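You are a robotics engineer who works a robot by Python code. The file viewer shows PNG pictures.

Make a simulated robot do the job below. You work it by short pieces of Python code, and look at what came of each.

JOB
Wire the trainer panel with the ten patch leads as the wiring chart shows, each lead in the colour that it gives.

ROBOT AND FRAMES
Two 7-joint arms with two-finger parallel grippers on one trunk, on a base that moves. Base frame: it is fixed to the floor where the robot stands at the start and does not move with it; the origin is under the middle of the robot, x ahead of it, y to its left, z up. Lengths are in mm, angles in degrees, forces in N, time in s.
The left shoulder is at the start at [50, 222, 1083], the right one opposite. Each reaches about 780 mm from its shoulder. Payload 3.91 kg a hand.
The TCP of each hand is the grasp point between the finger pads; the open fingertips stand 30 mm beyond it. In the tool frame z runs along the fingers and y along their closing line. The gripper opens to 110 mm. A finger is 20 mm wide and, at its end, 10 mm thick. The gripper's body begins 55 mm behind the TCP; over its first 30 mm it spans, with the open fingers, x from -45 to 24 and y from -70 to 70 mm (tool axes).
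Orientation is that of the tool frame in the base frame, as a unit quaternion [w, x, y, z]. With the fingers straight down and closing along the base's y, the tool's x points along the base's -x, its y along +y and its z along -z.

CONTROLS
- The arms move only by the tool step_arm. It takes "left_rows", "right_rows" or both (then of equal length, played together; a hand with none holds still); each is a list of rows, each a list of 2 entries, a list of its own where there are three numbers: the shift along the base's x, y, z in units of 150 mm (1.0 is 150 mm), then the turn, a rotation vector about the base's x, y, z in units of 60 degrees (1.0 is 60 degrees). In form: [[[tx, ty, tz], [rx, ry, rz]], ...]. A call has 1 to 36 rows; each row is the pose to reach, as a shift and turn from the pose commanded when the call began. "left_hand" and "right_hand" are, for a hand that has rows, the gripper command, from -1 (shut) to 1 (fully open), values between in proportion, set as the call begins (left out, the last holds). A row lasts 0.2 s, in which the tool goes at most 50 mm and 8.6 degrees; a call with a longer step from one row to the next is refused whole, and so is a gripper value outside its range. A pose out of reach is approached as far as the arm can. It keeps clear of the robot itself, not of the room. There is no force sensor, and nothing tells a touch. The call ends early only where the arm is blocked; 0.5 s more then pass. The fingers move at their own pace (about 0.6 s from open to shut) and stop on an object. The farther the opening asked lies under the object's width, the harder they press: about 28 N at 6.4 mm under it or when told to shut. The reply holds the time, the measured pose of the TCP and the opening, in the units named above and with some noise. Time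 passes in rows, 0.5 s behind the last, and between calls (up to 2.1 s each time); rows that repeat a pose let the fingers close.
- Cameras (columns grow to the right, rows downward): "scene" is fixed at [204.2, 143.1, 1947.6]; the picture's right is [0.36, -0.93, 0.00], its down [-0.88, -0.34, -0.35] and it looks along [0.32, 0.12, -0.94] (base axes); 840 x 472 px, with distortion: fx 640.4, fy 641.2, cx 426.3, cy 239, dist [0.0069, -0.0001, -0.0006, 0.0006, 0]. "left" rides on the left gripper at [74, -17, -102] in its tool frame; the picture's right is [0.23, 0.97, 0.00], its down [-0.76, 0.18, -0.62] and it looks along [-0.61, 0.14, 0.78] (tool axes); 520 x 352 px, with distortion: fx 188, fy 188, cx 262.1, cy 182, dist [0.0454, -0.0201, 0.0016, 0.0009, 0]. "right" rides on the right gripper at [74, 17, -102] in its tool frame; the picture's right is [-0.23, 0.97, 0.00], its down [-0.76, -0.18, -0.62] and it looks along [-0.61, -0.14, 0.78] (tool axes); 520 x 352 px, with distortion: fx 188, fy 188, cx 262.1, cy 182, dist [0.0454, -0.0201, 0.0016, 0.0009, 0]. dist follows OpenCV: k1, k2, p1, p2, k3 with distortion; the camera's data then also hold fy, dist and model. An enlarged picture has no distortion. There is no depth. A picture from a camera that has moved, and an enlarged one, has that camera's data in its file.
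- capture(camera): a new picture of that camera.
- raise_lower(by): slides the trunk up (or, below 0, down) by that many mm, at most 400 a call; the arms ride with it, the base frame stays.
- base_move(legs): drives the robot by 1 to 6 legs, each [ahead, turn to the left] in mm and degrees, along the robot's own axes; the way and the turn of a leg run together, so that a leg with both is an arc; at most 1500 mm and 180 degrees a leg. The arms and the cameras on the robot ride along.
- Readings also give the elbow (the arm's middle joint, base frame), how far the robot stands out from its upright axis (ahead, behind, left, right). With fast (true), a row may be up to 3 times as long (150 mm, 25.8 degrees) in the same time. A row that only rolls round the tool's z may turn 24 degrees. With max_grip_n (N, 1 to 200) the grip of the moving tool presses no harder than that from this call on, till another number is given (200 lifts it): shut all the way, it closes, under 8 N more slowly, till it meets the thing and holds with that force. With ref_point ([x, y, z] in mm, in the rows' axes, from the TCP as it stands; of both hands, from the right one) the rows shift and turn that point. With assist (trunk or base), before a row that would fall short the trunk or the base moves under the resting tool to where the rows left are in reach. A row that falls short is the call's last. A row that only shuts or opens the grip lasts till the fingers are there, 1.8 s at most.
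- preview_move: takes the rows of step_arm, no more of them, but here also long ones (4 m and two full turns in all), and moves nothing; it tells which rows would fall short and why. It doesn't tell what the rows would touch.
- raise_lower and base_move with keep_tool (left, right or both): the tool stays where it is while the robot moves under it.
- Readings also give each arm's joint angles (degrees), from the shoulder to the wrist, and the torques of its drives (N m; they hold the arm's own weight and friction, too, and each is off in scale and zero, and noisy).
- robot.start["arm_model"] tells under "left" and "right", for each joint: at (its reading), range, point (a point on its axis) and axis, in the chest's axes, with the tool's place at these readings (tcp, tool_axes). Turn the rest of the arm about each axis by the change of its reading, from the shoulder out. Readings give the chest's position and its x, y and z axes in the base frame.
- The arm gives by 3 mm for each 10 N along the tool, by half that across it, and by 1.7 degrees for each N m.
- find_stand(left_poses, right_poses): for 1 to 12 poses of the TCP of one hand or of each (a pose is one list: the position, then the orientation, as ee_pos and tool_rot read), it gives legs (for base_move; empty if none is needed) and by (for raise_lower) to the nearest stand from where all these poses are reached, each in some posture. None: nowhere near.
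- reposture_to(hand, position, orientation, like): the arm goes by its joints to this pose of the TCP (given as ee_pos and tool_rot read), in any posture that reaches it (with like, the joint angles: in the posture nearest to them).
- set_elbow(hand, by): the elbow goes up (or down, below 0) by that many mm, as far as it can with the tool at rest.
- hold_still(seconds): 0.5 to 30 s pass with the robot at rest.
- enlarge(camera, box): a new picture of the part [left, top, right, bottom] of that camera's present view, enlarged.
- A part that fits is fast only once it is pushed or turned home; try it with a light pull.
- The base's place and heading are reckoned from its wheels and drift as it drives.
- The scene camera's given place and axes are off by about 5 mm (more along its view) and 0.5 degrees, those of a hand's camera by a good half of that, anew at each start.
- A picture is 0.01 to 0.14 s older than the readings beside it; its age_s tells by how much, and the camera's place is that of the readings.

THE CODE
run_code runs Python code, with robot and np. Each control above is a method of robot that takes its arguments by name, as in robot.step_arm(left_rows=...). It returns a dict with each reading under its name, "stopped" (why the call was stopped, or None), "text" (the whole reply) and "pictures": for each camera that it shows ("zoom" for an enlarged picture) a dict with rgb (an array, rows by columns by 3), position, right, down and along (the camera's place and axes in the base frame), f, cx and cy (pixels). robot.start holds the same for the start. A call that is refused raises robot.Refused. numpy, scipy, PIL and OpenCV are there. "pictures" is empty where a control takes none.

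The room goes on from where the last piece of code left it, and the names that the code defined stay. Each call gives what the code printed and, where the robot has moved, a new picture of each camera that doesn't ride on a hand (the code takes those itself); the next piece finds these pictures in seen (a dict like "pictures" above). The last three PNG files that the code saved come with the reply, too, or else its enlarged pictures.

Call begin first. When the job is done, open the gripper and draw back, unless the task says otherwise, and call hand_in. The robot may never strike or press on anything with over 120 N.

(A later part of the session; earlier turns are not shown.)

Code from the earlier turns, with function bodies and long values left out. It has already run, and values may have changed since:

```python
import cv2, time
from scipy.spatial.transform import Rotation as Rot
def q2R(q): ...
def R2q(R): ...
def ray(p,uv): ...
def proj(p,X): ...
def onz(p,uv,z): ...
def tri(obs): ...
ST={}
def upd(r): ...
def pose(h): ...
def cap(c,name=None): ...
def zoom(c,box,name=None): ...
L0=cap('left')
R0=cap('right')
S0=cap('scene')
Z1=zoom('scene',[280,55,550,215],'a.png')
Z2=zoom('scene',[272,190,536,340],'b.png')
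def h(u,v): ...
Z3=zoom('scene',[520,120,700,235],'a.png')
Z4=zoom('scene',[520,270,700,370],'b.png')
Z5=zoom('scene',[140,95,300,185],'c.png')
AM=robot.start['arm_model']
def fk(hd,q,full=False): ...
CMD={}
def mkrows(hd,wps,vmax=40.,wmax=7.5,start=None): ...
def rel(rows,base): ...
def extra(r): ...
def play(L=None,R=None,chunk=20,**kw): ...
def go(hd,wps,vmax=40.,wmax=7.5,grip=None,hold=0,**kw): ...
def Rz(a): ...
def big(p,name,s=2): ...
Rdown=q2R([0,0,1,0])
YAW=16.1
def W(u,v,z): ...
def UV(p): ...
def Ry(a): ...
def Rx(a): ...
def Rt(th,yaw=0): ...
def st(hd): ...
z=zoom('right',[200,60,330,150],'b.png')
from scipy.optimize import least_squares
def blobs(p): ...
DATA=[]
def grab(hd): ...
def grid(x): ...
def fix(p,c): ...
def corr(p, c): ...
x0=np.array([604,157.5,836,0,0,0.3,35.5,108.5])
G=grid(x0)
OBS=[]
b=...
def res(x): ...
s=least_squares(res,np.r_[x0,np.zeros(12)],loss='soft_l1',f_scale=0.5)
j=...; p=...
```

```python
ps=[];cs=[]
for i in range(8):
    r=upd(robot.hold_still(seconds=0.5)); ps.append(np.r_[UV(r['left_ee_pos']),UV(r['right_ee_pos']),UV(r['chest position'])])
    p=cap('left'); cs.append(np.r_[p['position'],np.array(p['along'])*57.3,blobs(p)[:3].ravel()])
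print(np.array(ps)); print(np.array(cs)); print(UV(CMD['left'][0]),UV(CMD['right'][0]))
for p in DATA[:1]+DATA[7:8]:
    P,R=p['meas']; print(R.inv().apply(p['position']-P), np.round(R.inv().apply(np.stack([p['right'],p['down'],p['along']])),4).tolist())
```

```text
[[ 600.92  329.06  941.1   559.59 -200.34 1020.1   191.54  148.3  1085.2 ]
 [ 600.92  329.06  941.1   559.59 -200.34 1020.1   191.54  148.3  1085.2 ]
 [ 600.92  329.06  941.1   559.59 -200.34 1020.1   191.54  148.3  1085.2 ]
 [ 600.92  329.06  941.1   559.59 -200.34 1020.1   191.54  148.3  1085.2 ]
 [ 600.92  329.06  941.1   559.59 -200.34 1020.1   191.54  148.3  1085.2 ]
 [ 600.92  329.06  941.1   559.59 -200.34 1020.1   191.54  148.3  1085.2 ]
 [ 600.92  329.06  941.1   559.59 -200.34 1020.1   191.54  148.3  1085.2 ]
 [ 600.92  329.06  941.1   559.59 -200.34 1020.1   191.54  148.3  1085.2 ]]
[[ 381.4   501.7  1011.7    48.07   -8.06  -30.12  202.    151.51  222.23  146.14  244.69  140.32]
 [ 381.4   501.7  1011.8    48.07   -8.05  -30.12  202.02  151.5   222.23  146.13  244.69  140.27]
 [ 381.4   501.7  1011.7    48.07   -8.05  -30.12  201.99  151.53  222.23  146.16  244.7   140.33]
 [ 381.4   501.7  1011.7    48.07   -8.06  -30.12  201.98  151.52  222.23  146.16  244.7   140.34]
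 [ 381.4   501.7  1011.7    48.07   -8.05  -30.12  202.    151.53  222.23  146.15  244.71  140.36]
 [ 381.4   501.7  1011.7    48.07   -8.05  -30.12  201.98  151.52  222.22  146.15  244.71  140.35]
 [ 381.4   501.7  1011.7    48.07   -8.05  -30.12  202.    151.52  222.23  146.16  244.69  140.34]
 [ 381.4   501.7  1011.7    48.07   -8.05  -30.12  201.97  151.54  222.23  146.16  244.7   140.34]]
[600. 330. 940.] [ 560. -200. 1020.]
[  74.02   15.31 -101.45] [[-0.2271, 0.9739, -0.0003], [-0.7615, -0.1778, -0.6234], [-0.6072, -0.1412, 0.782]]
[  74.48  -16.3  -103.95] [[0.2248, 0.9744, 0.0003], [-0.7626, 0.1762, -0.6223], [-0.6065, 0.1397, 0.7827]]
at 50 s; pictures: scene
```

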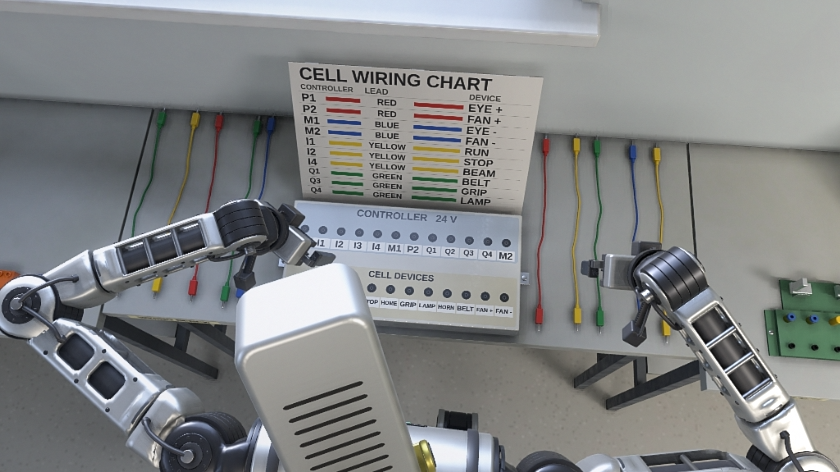

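```python
def settle(t=0.5): return upd(robot.hold_still(seconds=t))
DATA=[]
def calib_run(hd,poses):
    for pos,R in poses:
        ok=go(hd,[(W(*pos),R)]); a=UV(pose(hd)[0]); settle(1.0); b=UV(pose(hd)[0]); p=grab(hd)
        P,Rm=pose(hd)
        print(ok,a-pos,b-pos,np.degrees((Rm*R.inv()).as_rotvec()),Rm.inv().apply(p['position']-P),UV(ST['chest position']),len(blobs(p)))
calib_run('left',[((600,250,950),Rt(15,-10)),((640,290,930),Rt(30,0)),((540,250,920),Rt(30,0)),((560,190,930),Rt(25,-15)),((600,210,1000),Rt(0,-20)),((560,310,980),Rt(0,15)),((600,330,940),Rt(20,-35)),((560,220,930),Rt(5,0))])
go('left',[(W(580,480,1020),Rt(20,0))])
calib_run('right',[((600,60,950),Rt(15,10)),((640,20,930),Rt(30,0)),((540,60,920),Rt(30,0)),((560,120,930),Rt(25,15)),((600,100,1000),Rt(0,20)),((560,0,980),Rt(0,-15)),((600,-20,940),Rt(20,35)),((560,90,930),Rt(5,0))])
x0=s.x.copy(); G=grid(x0[:8]); OBS=[]
for k,p in enumerate(DATA):
    q=corr(p,x0[8:14] if p['hand']=='right' else x0[14:20])
    for b in blobs(p):
        X=onz(q,b,846); d=np.linalg.norm(G-X,axis=1); i=d.argmin()
        if d[i]<6: OBS.append((k,i,b))
s=least_squares(res,x0,loss='soft_l1',f_scale=0.5)
print(s.x[:8],s.x[8:14],s.x[14:],np.std(s.fun))
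j=0
for k,p in enumerate(DATA):
    n=sum(1 for o in OBS if o[0]==k); e=s.fun[j:j+2*n].reshape(-1,2); j+=2*n; print(k,n,e.mean(0),e.std(0))
```

```text
True [0.52 0.49 0.2 ] [ 0.49  1.12 -1.  ] [-0.2   0.03 -0.23] [  74.18  -18.02 -102.55] [ 191.74  147.2  1086.4 ] 22
True [-1.44 -0.74  1.  ] [-1.49 -0.93  1.  ] [-0.03 -0.07 -0.41] [  73.69  -16.08 -101.9 ] [ 191.74  147.2  1086.4 ] 12
True [-1.88  1.02  2.9 ] [-1.44  1.1   2.6 ] [-0.04 -0.1   0.08] [  72.53  -16.5  -103.25] [ 191.16  147.37 1085.3 ] 16
True [-1.9  -1.37  1.1 ] [-2.17 -0.88  1.  ] [ 0.14 -0.07 -0.13] [  74.28  -16.5  -101.04] [ 191.16  147.37 1085.3 ] 18
True [ 1.03  0.07 -0.3 ] [ 0.97 -0.13 -0.6 ] [-0.   -0.11  0.  ] [  75.55  -17.89 -103.35] [ 192.39  146.91 1087.7 ] 21
True [ 0.88 -1.75  2.1 ] [ 0.77 -1.41  2.1 ] [ 0.03 -0.11 -0.14] [  73.98  -17.36 -101.23] [ 192.39  146.91 1087.7 ] 16
True [-0.31 -0.17 -1.7 ] [-1.34 -0.49  0.2 ] [ 0.01 -0.21  0.08] [  73.97  -17.84 -102.24] [ 192.56  146.44 1089.3 ] 13
True [-1.16  0.06 -1.8 ] [-1.23  0.18 -1.7 ] [ 0.01 -0.21  0.13] [  72.83  -16.66 -103.22] [ 191.8   147.39 1089.6 ] 22
True [-1.04  0.47 -0.5 ] [-1.    0.25 -0.3 ] [ 0.24 -0.02 -0.44] [  72.81   14.95 -100.74] [ 191.69  147.74 1089.1 ] 17
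True [ 0.24  0.66 -0.1 ] [-0.2   0.58 -0.1 ] [0.17 0.04 0.14] [  73.96   15.95 -103.28] [ 191.69  147.74 1089.1 ] 11
True [-2.61 -1.53  0.  ] [-2.13 -1.67 -0.1 ] [0.15 0.15 0.14] [  73.38   14.98 -101.31] [ 191.69  147.74 1089.1 ] 14
True [-1.55 -0.48 -0.6 ] [-1.76 -0.83 -0.8 ] [-0.06  0.05 -0.33] [  74.4    15.79 -102.83] [ 191.69  147.74 1089.1 ] 17
True [-0.17  0.61 -0.9 ] [-0.47 -0.04 -1.7 ] [0.11 0.04 0.26] [  72.9    16.29 -100.31] [ 192.06  147.21 1088.3 ] 20
True [ 0.02 -1.25 -0.4 ] [ 0.11 -1.28 -0.4 ] [ 0.    0.   -0.07] [  73.91   17.03 -102.1 ] [ 192.06  147.21 1088.3 ] 16
True [ 0.84 -0.63 -0.4 ] [ 0.75 -0.6  -0.4 ] [-0.05 -0.05 -0.22] [  74.42   15.96 -103.93] [ 192.17  148.33 1086.  ] 13
True [-0.62 -2.6   0.7 ] [-0.61 -2.18  0.7 ] [-0.12 -0.11  0.23] [  72.99   17.64 -101.3 ] [ 192.4   147.32 1089.9 ] 20
[600.4  157.43 844.81   0.1    0.2    0.64  33.91 103.86] [ 3.39  1.8   2.07  0.31  0.32 -0.09] [-1.5   0.75 -4.29 -0.23  0.34  0.45] 0.5588843452108078
0 21 [-0.14  0.07] [0.43 0.17]
1 8 [-0.24  0.68] [0.34 0.22]
2 13 [-0.73 -1.38] [0.29 0.18]
3 16 [0.32 0.53] [0.17 0.31]
4 21 [0.46 0.42] [0.46 0.43]
5 14 [ 0.69 -0.06] [0.13 0.2 ]
6 13 [ 0.04 -0.23] [0.15 0.19]
7 19 [-0.4  -0.52] [0.31 0.2 ]
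8 17 [0.25 0.14] [0.63 0.34]
9 8 [ 0.05 -0.21] [0.48 0.17]
10 13 [ 0.43 -0.49] [0.14 0.27]
11 15 [0.17 0.19] [0.92 0.35]
12 20 [-0.23  0.08] [0.5 0.2]
13 13 [-0.63 -0.32] [0.27 0.23]
14 13 [ 0.36 -0.06] [0.61 0.44]
15 18 [-0.16  0.34] [0.3  0.14]
at 89 s; pictures: scene
```

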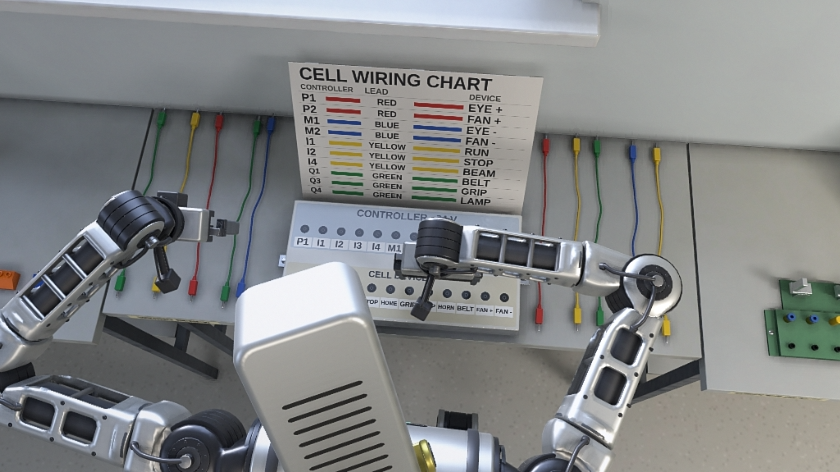

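```python
def mount0(hd):
    Ms=[p['meas'][1].inv()*Rot.from_matrix(np.stack([p['right'],p['down'],p['along']],1)) for p in DATA if p['hand']==hd]
    return np.array([74,17 if hd=='right' else -17,-102.]),Rot.concatenate(Ms).mean()
M0={hd:mount0(hd) for hd in('left','right')}
def campose(p,P,R,hd,c):
    q=dict(p); q['position']=P+R.apply(M0[hd][0]+c[:3]); M=(R*M0[hd][1]*Rot.from_rotvec(np.radians(c[3:6]))).as_matrix(); q['right'],q['down'],q['along']=M.T; return q
for mode in('cmd','meas','mix'):
    def res2(x):
        G=grid(np.r_[x[:3],0,0,x[3:6]]); out=[]
        for k,p in enumerate(DATA):
            o=[(i,b) for kk,i,b in OBS if kk==k]
            P,R=p['cmd'] if mode!='meas' else p['meas']
            if mode=='mix':
                P=(P+p['meas'][0]+p['position']-p['meas'][1].apply(M0[p['hand']][0]))/3; R=Rot.concatenate([R,p['meas'][1]]).mean()
            q=campose(p,P,R,p['hand'],x[6:12] if p['hand']=='right' else x[12:18])
            out.append((proj(q,G[[i for i,b in o]])-np.array([b for i,b in o])).ravel())
        return np.concatenate(out)
    s2=least_squares(res2,np.r_[600.4,157.4,845,0.6,34,104,np.zeros(12)],loss='soft_l1',f_scale=0.5)
    print(mode,s2.x[:6],s2.x[6:12],s2.x[12:],np.std(s2.fun))
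# per-picture PnP
def pnp(p,o,G):
    def f(c): return (proj(corr(p,c),G[[i for i,b in o]])-np.array([b for i,b in o])).ravel()
    ss=least_squares(f,np.zeros(6),loss='soft_l1',f_scale=0.3); return corr(p,ss.x),np.std(ss.fun)
G=grid([600.4,157.4,845,0,0,0.6,34,104])
for k,p in enumerate(DATA):
    o=[(i,b) for kk,i,b in OBS if kk==k]
    if len(set(i//12 for i,b in o))<2: continue
    q,e=pnp(p,o,G); P,R=p['cmd']; Rc=Rot.from_matrix(np.stack([q['right'],q['down'],q['along']],1))
    print(k,round(e,2),R.inv().apply(q['position']-P),np.degrees((M0[p['hand']][1].inv()*R.inv()*Rc).as_rotvec()),'| meas',p['meas'][1].inv().apply(q['position']-p['meas'][0]))
```

```text
cmd [601.55 156.22 847.     0.44  34.04 104.07] [-3.14 -0.04 -1.59  0.03  0.18  0.13] [-1.07 -1.33 -6.98  0.16 -0.02  0.45] 0.7496334797462053
meas [600.33 156.41 844.63   0.76  33.99 103.83] [-2.86  0.7   0.31  0.1   0.38 -0.23] [-0.15 -1.82 -4.86  0.4   0.23  0.17] 0.7117177173111732
mix [601.01 156.67 845.34   0.61  33.95 103.92] [-2.91  1.35  0.12  0.    0.27 -0.09] [ 0.27 -1.63 -4.63  0.02  0.14  0.32] 0.3833344677033087
0 0.15 [  75.49  -16.47 -106.32] [ 0.02 -0.14  0.19] | meas [  75.55  -18.35 -107.22]
2 0.12 [  75.43  -17.17 -108.87] [-0.29  0.13  0.13] | meas [  75.36  -18.17 -106.01]
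3 0.1 [  77.23  -18.51 -107.4 ] [-0.3  -0.    0.35] | meas [  75.77  -17.21 -105.81]
4 0.07 [  76.29  -17.4  -106.08] [-0.19 -0.02  0.34] | meas [  77.03  -17.6  -106.84]
5 0.07 [  73.95  -17.53 -107.6 ] [0.11 0.05 0.39] | meas [  74.09  -16.21 -105.64]
6 0.07 [  76.72  -19.74 -106.28] [-0.36  0.21  0.31] | meas [  75.69  -18.31 -106.1 ]
7 0.12 [  76.22  -17.5  -105.14] [-0.15  0.01  0.15] | meas [  74.51  -17.58 -106.98]
8 0.08 [  71.21   18.   -101.91] [0.17 0.25 0.27] | meas [  70.14   17.15 -102.08]
10 0.08 [  73.11   15.65 -102.24] [ 0.16  0.58 -0.  ] | meas [  71.39   17.77 -101.06]
11 0.11 [  72.87   18.79 -101.77] [0.18 0.01 0.01] | meas [  71.03   18.49 -101.64]
12 0.05 [  70.87   18.27 -100.18] [ 0.13  0.41 -0.17] | meas [  70.28   18.66 -101.89]
13 0.06 [  69.83   17.4  -101.3 ] [ 0.41  0.35 -0.1 ] | meas [  70.29   18.52 -101.7 ]
14 0.05 [  71.2    18.63 -101.12] [0.01 0.24 0.01] | meas [  71.38   19.07 -101.63]
15 0.1 [  70.97   17.55 -102.5 ] [ 0.16  0.39 -0.29] | meas [  70.21   19.8  -101.88]
at 89 s; pictures: none, as the robot has not moved
```

```python
PAN=[601.0,156.7,845.3,0,0,0.61,34,104]; G=grid(PAN)
MC={'right':np.array([-3.0,1.35,0.12,0.08,0.3,-0.06]),'left':np.array([0.9,-1.1,-4.5,-0.05,0.08,0.3])}
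def best(hd,p=None):
    P,R=CMD[hd]; Pm,Rm=pose(hd)
    if np.linalg.norm(P-Pm)>4: P,R=Pm,Rm
    Ps=[P,Pm]
    if p is not None: Ps.append(np.array(p['position'])-Rm.apply(M0[hd][0]))
    return np.mean(Ps,0),Rot.concatenate([R,Rm]).mean()
def view(hd,box=None,name=None,s=1):
    p=cap(hd) if box is None else zoom(hd,box)
    P,R=best(hd,p); q=campose(p,P,R,hd,MC[hd]); q['tool']=(P,R); q['hand']=hd
    if name: big(q,name,s)
    return q
def zat(hd,X,w=87,name=None,s=1):
    # enlarged picture around the world point X
    if hd=='scene':
        u,v=proj(S0,X)[0]; Wd,Hh=840,472
    else:
        P,R=best(hd); u,v=proj(campose(RAW[hd],P,R,hd,MC[hd]),X)[0]; Wd,Hh=520,352
    hh=w*Hh/Wd; l=int(np.clip(u-w/2,0,Wd-w)); t=int(np.clip(v-hh/2,0,Hh-hh)); box=[l,t,l+w,t+int(round(hh))]
    if hd=='scene':
        p=zoom('scene',box)
        if name: big(p,name,s)
        return p
    return view(hd,box,name,s)
RAW={'left':L0,'right':R0}
go('right',[(W(560,-120,960),Rt(0,0)),(W(540,-170,900),Rt(0,0))]); settle(); st('right')
V1=view('right',name='a.png',s=2)
Vz1=zat('right',W(515,-175,812),name='b.png',s=2)
go('right',[(W(600,-220,900),Rt(-25,0))]); settle(); st('right')
Vz2=zat('right',W(515,-175,812),name='c.png',s=2)
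```

```text
right UV [ 541.2  -169.95  899.  ] z [ 0.  0. -1.] x [-1.  0. -0.] w 110.0 q [81.9, 74.9, -81.0, 121.9, -91.2, 91.9, -134.8] el [ 322. -363. 1079.]
right UV [ 601.5 -219.2  898.8] z [-0.42  0.   -0.91] x [-0.91  0.01  0.42] w 110.0 q [86.5, 56.3, -88.7, 81.8, -81.1, 111.0, -154.2] el [ 410. -317. 1081.]
at 94 s; pictures: scene, a.png, b.png, c.png
```

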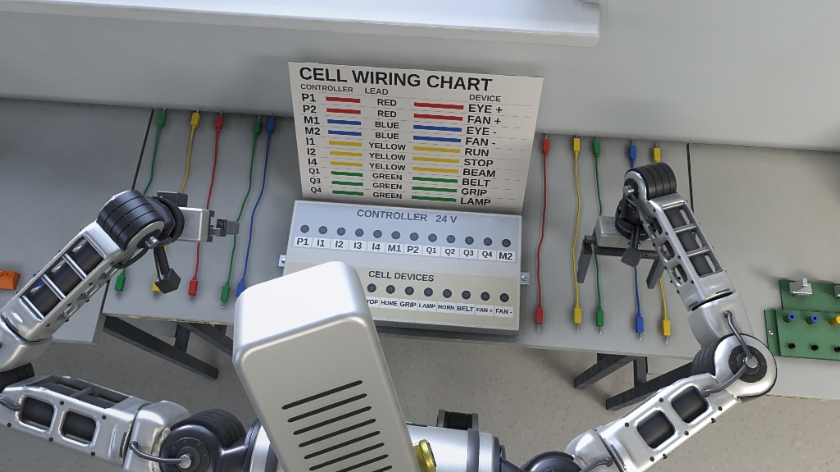

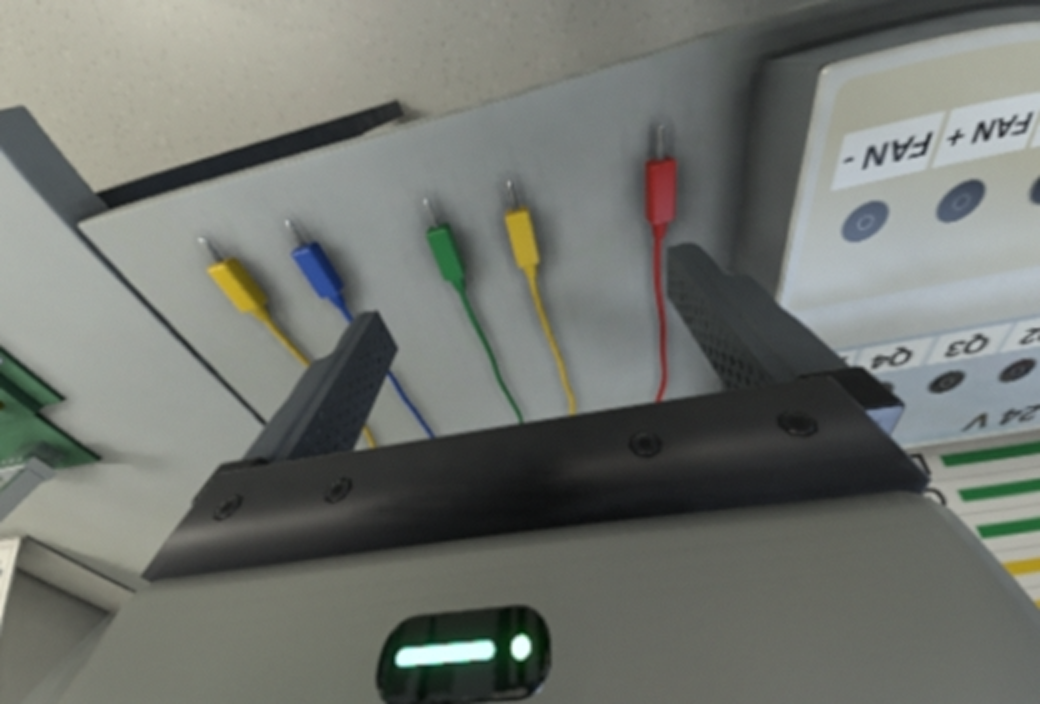

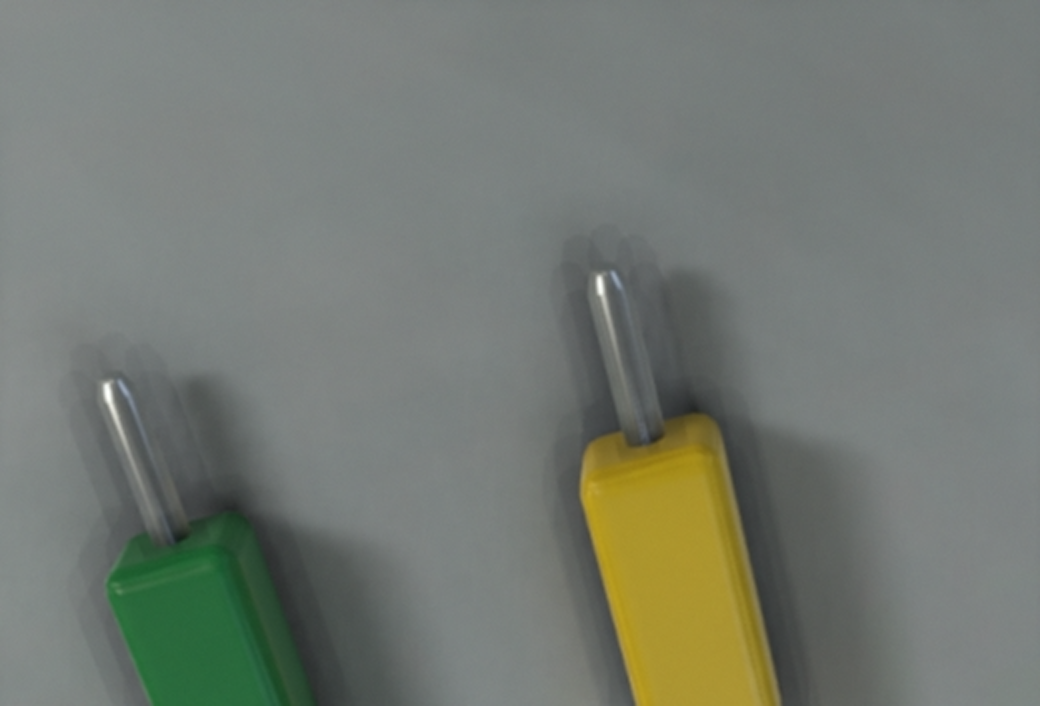

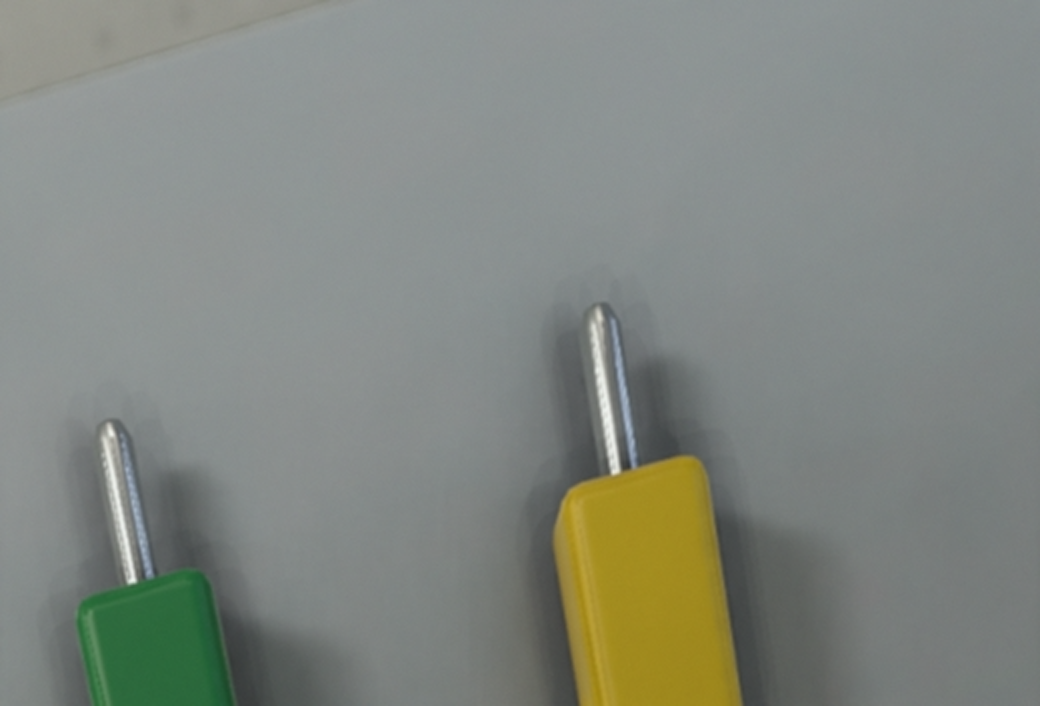

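```python
for n,a,b in [('ytip',(604,275),(598,304)),('gtip',(112,381),(110,419)),('ycornerR',(716,447),(697,460)),('ycornerL',(589,488),(570,491)),('gcR',(231,549),(203,573)),('gcL',(113,585),(83,604))]:
    X,e=tri([(Vz1,h(*a)),(Vz2,h(*b))]); print(n,UV(X),e)
X,e=tri([(Vz1,h(604,275)),(Vz2,h(598,304))]); zt=X[2]
print('pin base',UV(onz(Vz1,h(646,436),zt)),UV(onz(Vz1,h(168,537),zt)))
# scene registration on sockets in Z2
cz=[(105.5,122.5),(163,126.5),(220.5,130.5),(278.5,134.5),(336,139),(394,142.5),(452,147),(510,151),(568,155),(626.5,159),(684.5,163.5),(743,167.5)]
dz=[(79,293),(138.5,297),(198,301),(257.5,305.5),(317,310),(377,314),(436.5,318.5),(496.5,323),(556.5,327),(616.5,331.5),(677,336),(737,340)]
def fs(c): return np.r_[(proj(corr(Z2,c),G)-np.array(cz+dz)).ravel(),c[:3]/30,c[3:]/2]
ss=least_squares(fs,np.zeros(6)); SC=ss.x; print(SC,np.std(ss.fun[:48]))
def sc(p): return corr(p,SC)
for n,P,uv in [('ytip',Z4,(268,288)),('gtip',Z4,(375,300)),('rtip',Z4,(86,289)),('btip',Z4,(560,330)),('y2tip',Z4,(684,345)),('rfar',Z3,(157,57)),('yfar',Z3,(281,55)),('gfar',Z3,(365,63)),('bfar',Z3,(511,84)),('y2far',Z3,(610,94))]:
    print(n,UV(onz(sc(P),uv,zt)))
for n,P,uv in [('wall1',Z3,(200,57)),('wall2',Z3,(700,89)),('wall3',Z5,(200,78)),('edge',Z4,(100,356)),('edge2',Z4,(800,413)),('tblR',Z4,(835,300))]:
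    print(n,UV(onz(sc(P),uv,zt-7)))
for n,uv in [('pTL',(74,33)),('pTR',(792,80)),('pBL',(18,388)),('pBR',(783,443))]: print(n,UV(onz(sc(Z2),uv,845.3)))
print('ybody',UV(onz(sc(Z4),(251,182),zt+6)),UV(onz(sc(Z4),(284,182),zt+6)),UV(onz(sc(Z4),(251,252),zt+6)),UV(onz(sc(Z4),(267,163),zt)))
```

```text
ytip [ 511.56 -167.83  807.15] [0.0, 0.0]
gtip [ 510.32 -208.95  807.02] [0.0, 0.0]
ycornerR [ 525.63 -162.06  809.71] [0.2, 0.2]
ycornerL [ 525.95 -172.79  811.53] [0.1, 0.1]
gcR [ 524.56 -203.54  809.86] [0.1, 0.1]
gcL [ 524.85 -213.96  811.03] [0.1, 0.1]
pin base [ 524.29 -167.5   807.15] [ 523.2  -209.06  807.15]
[ 3.12 -6.66 -3.72  0.   -0.18  0.03] 0.190111453570236
ytip [ 510.87 -169.12  807.15]
gtip [ 509.71 -210.33  807.15]
rtip [504.43 -98.95 807.15]
btip [ 504.08 -281.18  807.15]
y2tip [ 502.33 -328.47  807.15]
rfar [ 911.3  -104.06  807.15]
yfar [ 917.58 -164.73  807.15]
gfar [ 916.6  -205.8   807.15]
bfar [ 910.95 -276.84  807.15]
y2far [ 909.49 -324.83  807.15]
wall1 [ 917.19 -126.35  800.15]
wall2 [ 920.11 -371.43  800.15]
wall3 [907.62 657.33 800.15]
edge [ 480.23 -106.1   800.15]
edge2 [ 481.3  -374.12  800.15]
tblR [ 526.7  -390.14  800.15]
pTL [706.1  371.57 845.3 ]
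pTR [712.27 -56.04 845.3 ]
pBL [488.93 368.63 845.3 ]
pBR [494.48 -58.7  845.3 ]
ybody [ 550.9  -161.01  813.15] [ 552.   -173.83  813.15] [ 523.04 -161.2   813.15] [ 560.75 -168.48  807.15]
at 94 s; pictures: none, as the robot has not moved
```

```python
go('right',[(W(600,-100,980),Rt(10,0)),(W(600,40,950),Rt(0,0))],grip=14)
go('left',[(W(600,450,1020),Rt(35,-20))]); settle(); st('left'); st('right')
A1=view('left',name='a.png',s=2)
ok=go('left',[(W(600,330,1000),Rt(45,-50)),(W(600,200,960),Rt(45,-80))]); settle(); st('left')
A2=view('left',name='b.png',s=2)
A3=zat('left',W(600,40,980),w=200,name='c.png',s=2)
```

```text
left UV [ 600.48  448.68 1018.3 ] z [ 0.54 -0.2  -0.82] x [-0.77  0.28 -0.57] w 110.0 q [100.3, 88.7, -81.9, 129.1, -92.0, 71.8, -155.8] el [ 284.  665. 1100.]
right UV [598.44  39.18 948.5 ] z [ 0. -0. -1.] x [-1.  0. -0.] w 13.6 q [91.1, 32.7, -82.6, 106.5, -87.0, 97.5, -107.5] el [ 496. -227. 1102.]
!! None ['left hand out of reach, approached as far as the arm can: row 6 (row 6: joint 7 at its end (1 is at the shoulder); short by 31.0 mm and 8.0 degrees)']
left UV [600.45 327.43 999.1 ] z [ 0.46 -0.54 -0.71] x [-0.46  0.54 -0.71] w 110.0 q [85.9, 78.0, -73.7, 131.7, -87.7, 55.0, -172.6] el [ 340.  654. 1082.]
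at 100 s; pictures: scene, a.png, b.png, c.png
```

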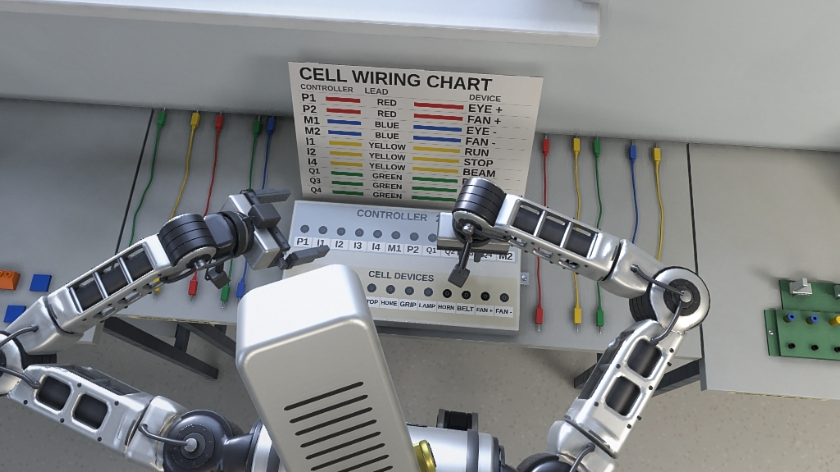

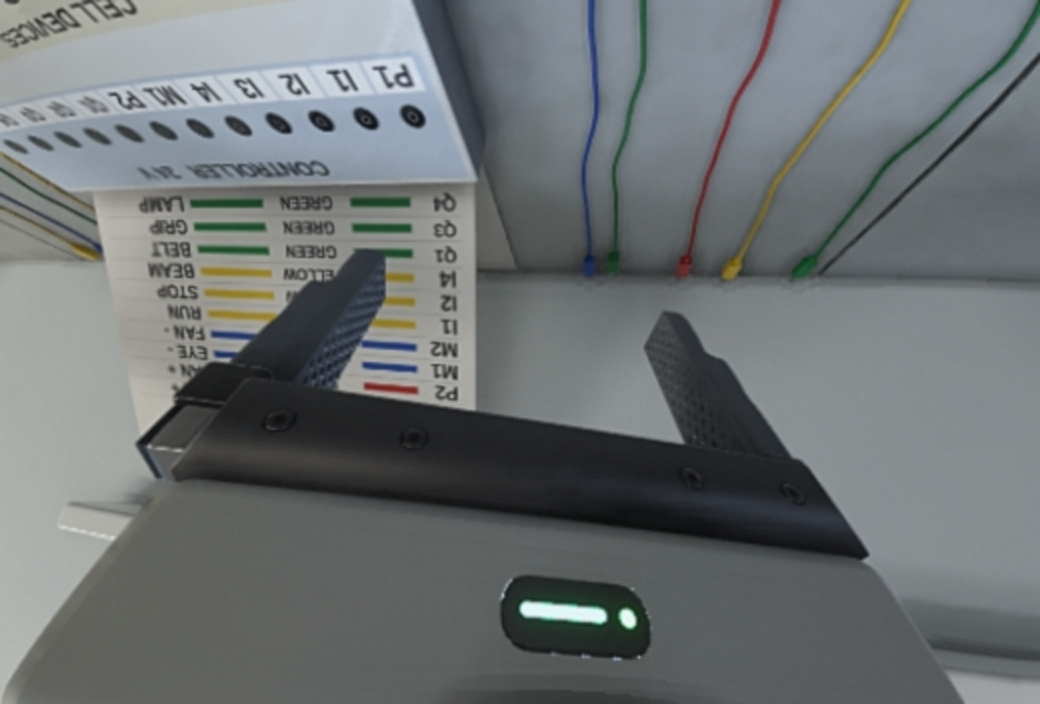

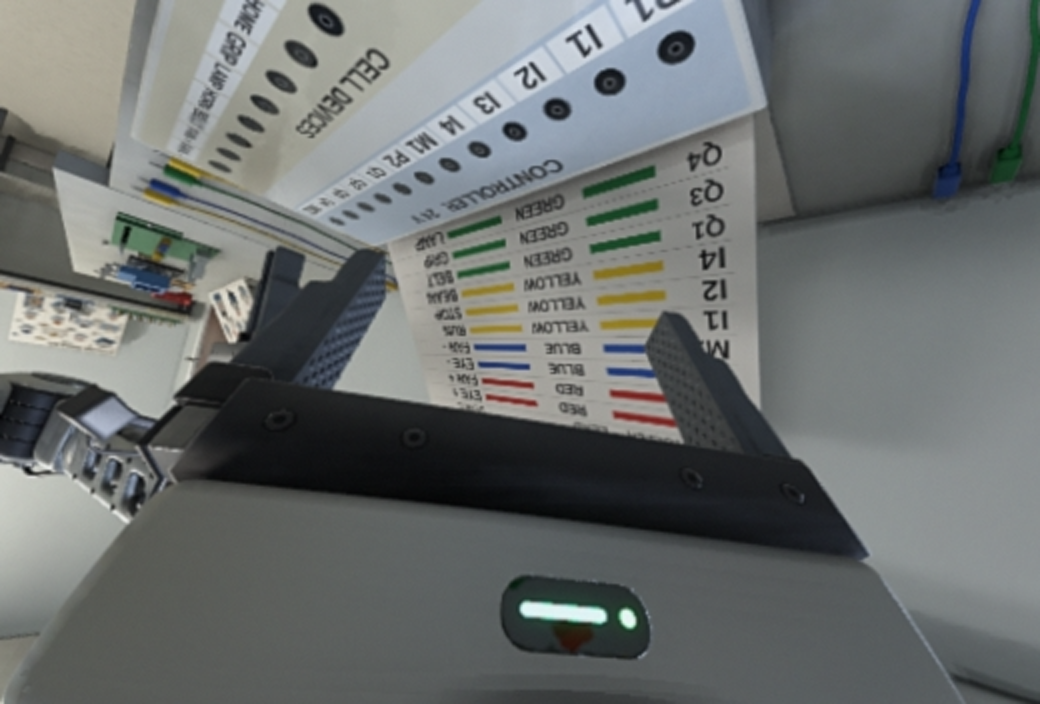

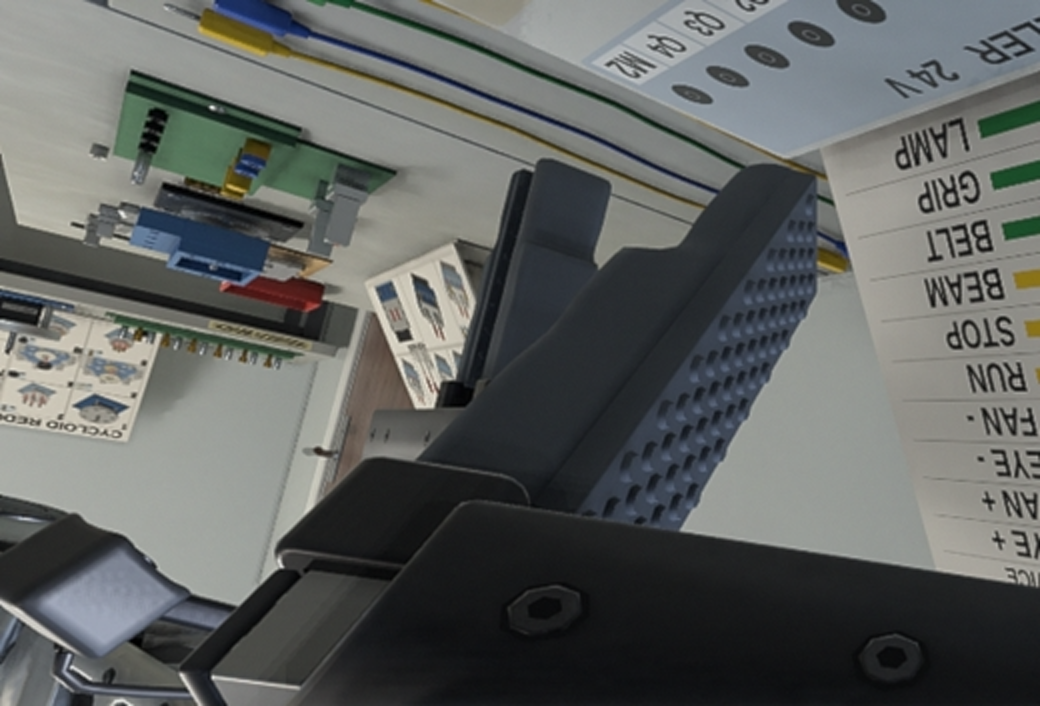

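```python
pts=[]
for n,a,b in [('Q4barL',(175,406),(410,202)),('Q1barL',(171,350),(412,254)),('M2barL',(162,229),(416,347)),('P2barL',(157,163),(418,390)),('LAMPR',(541,431),(191,203)),('STOPR',(551,315),(204,293))]:
    X,e=tri([(sc(Z1),a),(A1,h(*b))]); print(n,UV(X),e); pts.append(UV(X))
pts=np.array(pts); k=np.polyfit(pts[:,2],pts[:,0],1); print(k)
def onplane(p,uv,P0,n):
    o,v=ray(p,uv); return o+v*((P0-o)@n)/(v@n)
for uv in[(44,20),(800,66)]: print('top',UV(onplane(sc(Z1),uv,W(k[1],0,0),W(1,0,-k[0]))))
for uv in[(598,45),(300,33),(598,37),(598,8)]: print('shelf on wall',UV(onplane(sc(S0),uv,W(915,0,0),W(1,0,0))))
print(tri([(sc(S0),(598,44)),(A1,h(59,525))]))
LIM=np.array(AM['left']['range'])
def chest():
    return np.array(ST['chest position']),np.array(ST['chest axes']).T
def ik1(hd,P,M,q0,it=60):
    q=np.array(q0,float)
    for _ in range(it):
        p,T,pts,axs=fk(hd,q,True)
        e=np.r_[(P-p)/200,Rot.from_matrix(M@T.T).as_rotvec()]
        if np.linalg.norm(e)<2e-3: return q
        J=np.vstack([np.cross(axs,p-pts).T/200,axs.T])
        for _2 in range(3):
            dq=J.T@np.linalg.solve(J@J.T+1e-3*np.eye(6),e)
            bad=((q<=LIM[:,0]+1e-6)&(dq<0))|((q>=LIM[:,1]-1e-6)&(dq>0))
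            if not bad.any(): break
            J[:,bad]=0
        dq=np.degrees(dq); dq*=min(1,25/np.abs(dq).max())
        q=np.clip(q+dq,LIM[:,0],LIM[:,1])
    return None
rng=np.random.default_rng(0)
def iks(hd,P,R,n=30,dz=0,du=0,dv=0):
    c,A=chest(); c=c+W(du,dv,dz); Pc=A.T@(P-c); M=A.T@R.as_matrix(); out=[]
    for i in range(n):
        q0=rng.uniform([20,0,-140,20,-160,-110,-170],[160,100,0,130,160,110,170])
        q=ik1(hd,Pc,M,q0)
        if q is not None:
            el=fk(hd,q,True)[2][3]; out.append((float(np.min(np.minimum(q-LIM[:,0],LIM[:,1]-q))),q.round(),UV(A@el+c).round()))
    return sorted(out,key=lambda t:-t[0])
def Rpick(az,th):
    # plug pin points to azimuth az (deg, bench frame); tool th below the horizontal, camera on top
    z=np.array([np.cos(np.radians(th)),0,-np.sin(np.radians(th))]); x=np.array([-z[2],0,z[0]])
    return Rz(YAW+az)*Rot.from_matrix(np.stack([x,np.cross(z,x),z],1))
for name,P,R in [('far yellow',W(860,-165,825),Rpick(0,32)),('far y2',W(855,-325,825),Rpick(0,32)),('near yellow',W(565,-168,825),Rpick(180,32)),('near y2',W(555,-328,825),Rpick(180,32))]:
    for dz in(0,120):
        o=iks('right',P,R,dz=dz); print(name,dz,len(o)); 
        for t in o[:3]: print('   ',t)
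```

```text
Q4barL [730.05 303.05 844.57] [0.3, 0.3]
Q1barL [751.23 303.23 882.48] [0.5, 0.5]
M2barL [794.67 303.83 955.93] [0.1, 0.1]
P2barL [817.08 304.23 992.72] [0.4, 0.4]
LAMPR [733.17  68.6  842.85] [0.1, 0.1]
STOPR [776.39  68.56 918.89] [0.1, 0.1]
[  0.57 246.56]
top [ 858.8   362.64 1065.89]
top [ 861.19  -54.94 1070.04]
shelf on wall [ 915.   -138.42 1090.8 ]
shelf on wall [ 915.    351.61 1068.48]
shelf on wall [ 915.   -133.59 1110.3 ]
shelf on wall [ 915.   -117.42 1175.57]
(array([ 855.38,  126.31, 1173.21]), [4.3, 4.3])
far yellow 0 24
    (54.28003420183991, array([  70.,   44.,  -87.,   72.,   28.,  -30., -118.]), array([ 444., -275., 1004.]))
    (49.30912071907382, array([  66.,   44.,  -81.,   72.,   29.,  -31., -123.]), array([ 440., -273.,  992.]))
    (48.959457926272975, array([  76.,   44.,  -98.,   72.,   27.,  -28., -109.]), array([ 451., -274., 1025.]))
far yellow 120 27
    (40.247100969977595, array([  47.,   30.,  -61.,   50.,   17.,  -18., -132.]), array([ 434., -215., 1029.]))
    (37.45295731278384, array([  67.,   32., -110.,   51.,   -5.,  -16.,  -69.]), array([ 472., -222., 1095.]))
    (29.614282592605164, array([  71.,   31., -117.,   51.,   -9.,  -17.,  -59.]), array([ 479., -218., 1105.]))
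far y2 0 24
    (49.57898506937835, array([ 73.,  51., -93.,  52., -84.,  13.,  -5.]), array([ 423., -299., 1021.]))
    (49.57220207263884, array([ 62.,  50., -69.,  52., -98.,  20.,  -6.]), array([ 414., -296.,  991.]))
    (49.56569359762599, array([ 73.,  51., -93.,  52., -84.,  12.,  -5.]), array([ 423., -299., 1021.]))
far y2 120 0
code17:26: RuntimeWarning: divide by zero encountered in scalar divide
  dq=np.degrees(dq); dq*=min(1,25/np.abs(dq).max())
near yellow 0 19
    (7.367502150658336, array([  91.,  -16.,  128.,   62., -146., -105.,  -35.]), array([ 529.,  -18., 1074.]))
    (5.087892726763556, array([  96.,   29., -142.,   62.,  -42.,  108., -167.]), array([ 498., -218., 1095.]))
    (3.3019287647462328, array([ 83., -20., 112.,  62.,  45., 110., 138.]), array([ 522.,   -0., 1042.]))
near yellow 120 21
    (7.574279171999507, array([  74.,   20., -139.,   35.,  136., -106.,    3.]), array([ 503., -170., 1109.]))
    (5.194715942355629, array([  74.,   19., -142.,   35.,  138., -105.,    3.]), array([ 504., -168., 1110.]))
    (4.7070378318263835, array([  69.,   23., -120.,   35.,  119., -110.,    7.]), array([ 492., -183., 1094.]))
near y2 0 21
    (8.080310755256349, array([ 85.,  10., 127.,  39.,  24., 107., 137.]), array([ 522., -150., 1045.]))
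    (7.454140833672085, array([ 84.,   9., 124.,  39.,  27., 108., 136.]), array([ 522., -147., 1040.]))
    (6.47020923926209, array([ 89.,  13., 141.,  39.,  11., 105., 142.]), array([ 520., -164., 1060.]))
near y2 120 0
at 100 s; pictures: none, as the robot has not moved
```

```python
import warnings; warnings.filterwarnings('ignore')
for n,uv in [('g0',(120,283)),('y0',(157,283)),('r0',(193,287)),('g1',(225,292)),('b0',(241,289))]:
    print(n,UV(onz(sc(S0),uv,809)))
def margin(hd,P,R,**k):
    o=iks(hd,P,R,n=10,**k); o=[t for t in o if t[1][5]*t[1][4]!=0 and t[1][1]>5 and t[1][2]<0]
    return (int(o[0][0]),o[0][1].astype(int).tolist()) if o else None
def tcp_for(C,R,d=24): return C-R.apply([0,0,d])
for du in(0,-70):
  for dz in(0,100):
    print('du',du,'dz',dz)
    for th in(50,60):
        for v in(-99,-328):
            R=Rpick(180,th); print('  pick',th,v,margin('right',tcp_for(W(538,v,810),R),R,du=du,dz=dz))
        for v in(-30,140,310):
            R=Rt(th); print('  dev',th,v,margin('right',tcp_for(W(549,v,860),R),R,du=du,dz=dz))
    for v in(-30,208):
        R=Rt(25); print('  ctl',v,margin('right',tcp_for(W(653,v,860),R),R,du=du,dz=dz))
```

```text
g0 [527.73 678.65 809.  ]
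y0 [533.64 610.11 809.  ]
r0 [531.79 541.75 809.  ]
g1 [527.42 480.7  809.  ]
b0 [535.64 452.26 809.  ]
du 0 dz 0
  pick 50 -99 (19, [96, 40, -119, 87, 122, -96, 38])
  pick 50 -328 (11, [101, 53, -136, 64, 115, -101, 0])
  dev 50 -30 None
  dev 50 140 (1, [76, 10, -101, 132, 25, -114, 112])
  dev 50 310 None
  pick 60 -99 (22, [94, 47, -111, 97, -68, 92, -136])
  pick 60 -328 (6, [111, 59, -141, 75, 113, -92, 4])
  dev 60 -30 None
  dev 60 140 (12, [16, 6, -70, 132, 140, 103, -129])
  dev 60 310 None
  ctl -30 (24, [91, 48, -97, 119, 64, -76, 73])
  ctl 208 None
du 0 dz 100
  pick 50 -99 (24, [81, 35, -118, 76, -64, 89, -147])
  pick 50 -328 (6, [59, 50, -77, 50, 80, -109, -3])
  dev 50 -30 (4, [-14, 33, -32, 139, -16, -71, 47])
  dev 50 140 (18, [5, 8, -63, 122, 145, 90, -125])
  dev 50 310 None
  pick 60 -99 (29, [84, 41, -117, 88, 108, -81, 39])
  pick 60 -328 (23, [85, 57, -123, 65, 106, -85, 2])
  dev 60 -30 (7, [53, 52, -114, 136, 154, 87, -74])
  dev 60 140 (24, [-3, 8, -62, 119, -50, -77, 57])
  dev 60 310 None
  ctl -30 (30, [75, 46, -98, 114, 48, -69, 76])
  ctl 208 None
du -70 dz 0
  pick 50 -99 (14, [98, 25, -133, 62, -46, 97, -158])
  pick 50 -328 (0, [82, 37, -104, 27, 95, -114, -14])
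  dev 50 -30 (4, [95, 51, -118, 140, -158, 78, -77])
  dev 50 140 (21, [102, 7, -118, 122, -139, 86, -55])
  dev 50 310 None
  pick 60 -99 (13, [85, 38, -99, 76, 107, -102, 36])
  pick 60 -328 (6, [82, 50, -96, 49, 93, -108, -3])
  dev 60 -30 (2, [76, 54, -107, 141, 1, -84, 99])
  dev 60 140 (13, [87, 10, -113, 123, 21, -101, 118])
  dev 60 310 None
  ctl -30 (42, [91, 42, -96, 102, 67, -72, 63])
  ctl 208 None
du -70 dz 100
  pick 50 -99 (15, [75, 24, -109, 48, 111, -100, 21])
  pick 50 -328 None
  dev 50 -30 (15, [43, 52, -83, 129, -1, -75, 85])
  dev 50 140 (6, [18, 9, -60, 113, 157, 88, -123])
  dev 50 310 None
  pick 60 -99 (21, [74, 33, -100, 65, -79, 93, -150])
  pick 60 -328 (17, [80, 38, -129, 33, 120, -89, -12])
  dev 60 -30 (16, [38, 52, -85, 127, -19, -74, 91])
  dev 60 140 (21, [43, 17, -91, 111, -18, -93, 89])
  dev 60 310 None
  ctl -30 (30, [92, 36, -117, 97, -119, 54, -107])
  ctl 208 None
at 100 s; pictures: none, as the robot has not moved
```

```python
def resync():
    settle(0.5)
    for hd in('left','right'):
        p=cap(hd); Pm,Rm=pose(hd); Rc=Rot.from_matrix(np.stack([p['right'],p['down'],p['along']],1))*M0[hd][1].inv()
        R=Rot.concatenate([Rm,Rc]).mean()
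        CMD[hd]=((Pm+np.array(p['position'])-R.apply(M0[hd][0]))/2,R)
def lift(by,**k):
    r=upd(robot.raise_lower(by=by,**k)); 
    if r['stopped'] or extra(r): print(r['stopped'],extra(r))
    resync()
def prev(hd,wps,show=True):
    rows=mkrows(hd,wps,45,8.5); rows=rows[::max(1,int(np.ceil(len(rows)/35)))]+[rows[-1]]
    r=robot.preview_move(**{hd+'_rows':rel(rows,CMD[hd])}); 
    if show: print(r['text'])
    return r
go('right',[(W(560,-120,980),Rt(15,0))],grip=40)
go('left',[(W(580,420,980),Rt(20,0))],grip=32)
lift(70)
st('left'); st('right')
Rp=Rpick(180,55); C=W(532,542,807.7)
pre=C-Rp.apply([0,0,30])+[0,0,55]
r=prev('left',[(W(570,520,950),Rt(0,0)),(pre,Rp),(pre-[0,0,55],Rp)]); print(r.keys())
```

```text
left UV [ 579.21  419.01 1050.5 ] z [ 0.34 -0.   -0.94] x [-0.94 -0.   -0.34] w 31.5 q [92.9, 75.1, -75.4, 130.8, -94.9, 91.7, -123.4] el [ 352.  645. 1161.]
right UV [ 559.49 -120.27 1048.8 ] z [ 0.25 -0.   -0.97] x [-0.97  0.   -0.25] w 39.7 q [97.1, 69.5, -79.7, 128.6, -90.0, 93.8, -122.8] el [ 350. -353. 1170.]
every row is in reach
dict_keys(['stopped', 'text', 'every row is in reach', 'pictures'])
at 105 s; pictures: scene
```

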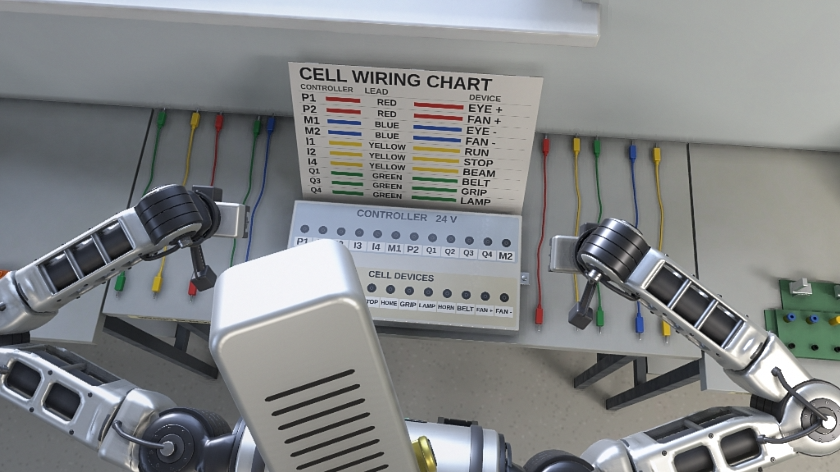

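```python
pre=C-Rp.apply([0,0,30])+[0,0,35]
print(go('left',[(W(570,520,950),Rt(0,0)),(pre,Rp)])); settle(); st('left')
P1=view('left',name='a.png',s=1)
P2=zat('left',C,w=110,name='b.png',s=2)
```

```text
True
left UV [549.57 540.6  867.5 ] z [-0.58  0.01 -0.82] x [-0.82 -0.    0.58] w 31.5 q [75.5, 64.5, -93.8, 84.1, -81.9, 105.5, -158.1] el [ 394.  627. 1111.]
at 108 s; pictures: scene, a.png, b.png
```

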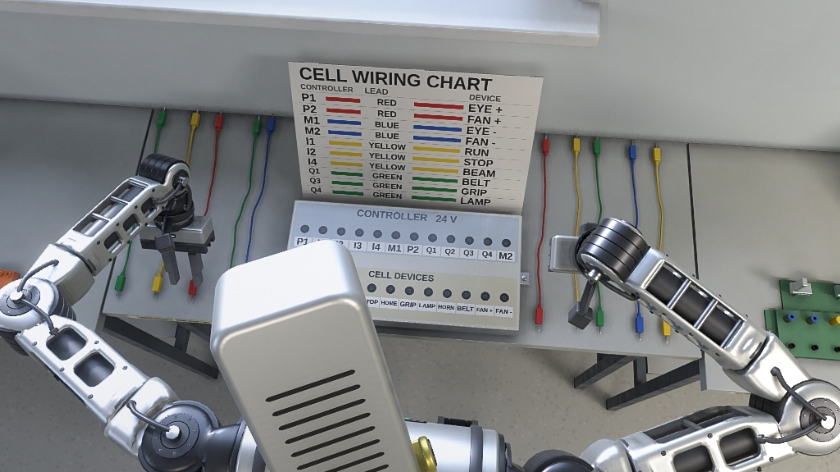

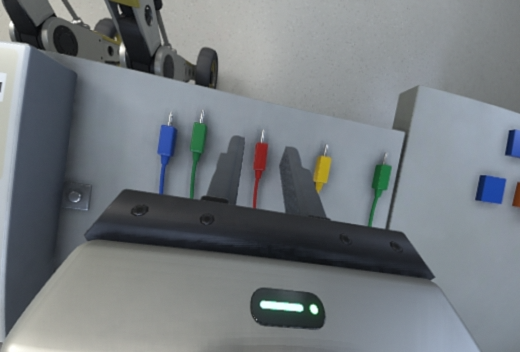

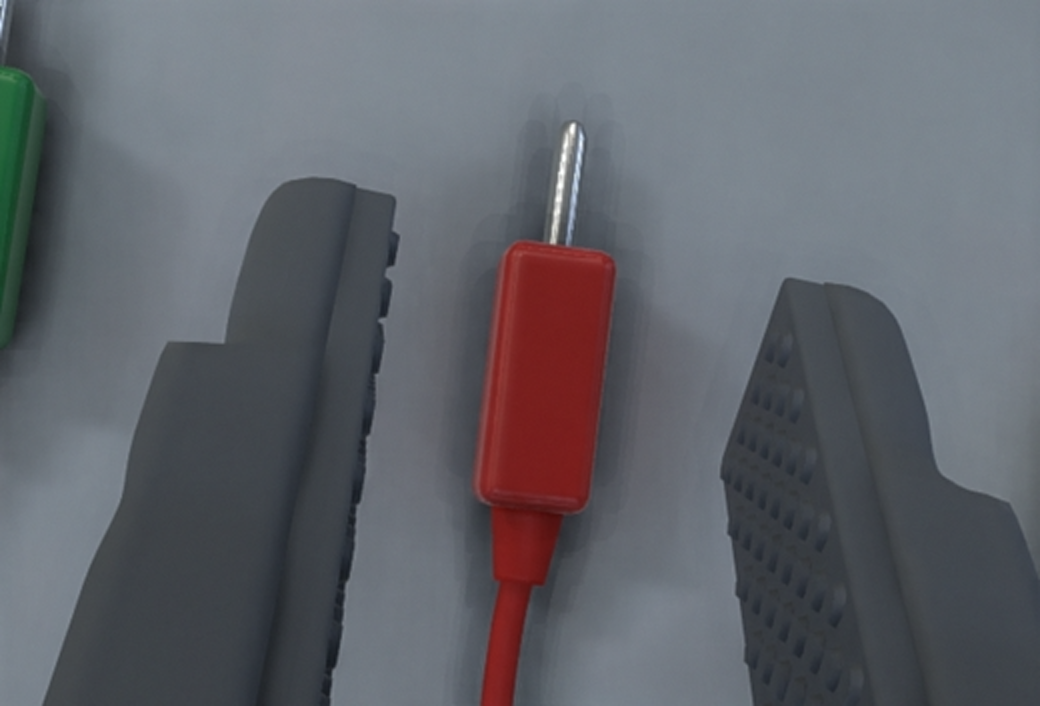

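```python
for n,uv,z in [('tip',(573,121),807.1),('pinb',(561,243),807.1),('FL',(505,243),812.5),('FR',(617,255),812.5),('BL',(475,500),812.5),('BR',(588,514),812.5),('rel',(520,584),807.1),('relL',(494,579),807.1),('relR',(545,586),807.1),('rel0L',(491,508),807.1),('rel0R',(563,516),807.1),('cabL',(487,650),804),('cabR',(521,650),804)]:
    print(n,UV(onz(P2,h(*uv),z)))
P,R=P2['tool']; w=ST['left_gripper_width']
for n,uv,y in [('f+ outer',(787,278),None),('f+ inner',(721,468),None),('f- outer',(396,196),None)]:
    X=onplane(P2,h(*uv),P+R.apply([0,0,30]),R.apply([0,0,1])); print(n,R.inv().apply(X-P))
HUE={'red':(0,12,110),'yellow':(24,10,110),'green':(70,18,80),'blue':(112,12,110)}
def cmask(p,col):
    hsv=cv2.cvtColor(cv2.GaussianBlur(p['rgb'],(0,0),0.7),cv2.COLOR_RGB2HSV).astype(int); h0,dh,sm=HUE[col]
    d=np.abs((hsv[...,0]-h0+90)%180-90)
    return ((d<=dh)&(hsv[...,1]>sm)&(hsv[...,2]>25)).astype(np.uint8)
hsv=cv2.cvtColor(P2['rgb'],cv2.COLOR_RGB2HSV); print(hsv[190,275],hsv[190,240:246],hsv[80,5],hsv[300,420],hsv[50,100])
```

```text
tip [505.93 542.14 807.1 ]
pinb [518.76 543.19 807.1 ]
FL [520.78 536.89 812.5 ]
FR [519.66 548.58 812.5 ]
BL [547.35 538.52 812.5 ]
BR [546.66 550.47 812.5 ]
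rel [555.31 545.38 807.1 ]
relL [555.27 542.51 807.1 ]
relR [555.05 548.09 807.1 ]
rel0L [547.83 540.84 807.1 ]
rel0R [547.28 548.66 807.1 ]
cabL [563.15 543.47 804.  ]
cabR [562.52 547.16 804.  ]
f+ outer [ 9.07 17.55 30.  ]
f+ inner [-10.82  17.48  30.  ]
f- outer [  9.12 -16.14  30.  ]
[  1 192 122] [[135  20  75]
 [173  50  82]
 [178  87 100]
 [179 107 114]
 [179 112 130]
 [  0 130 133]] [ 73 167  90] [106  37  76] [104  33 147]
at 108 s; pictures: none, as the robot has not moved
```

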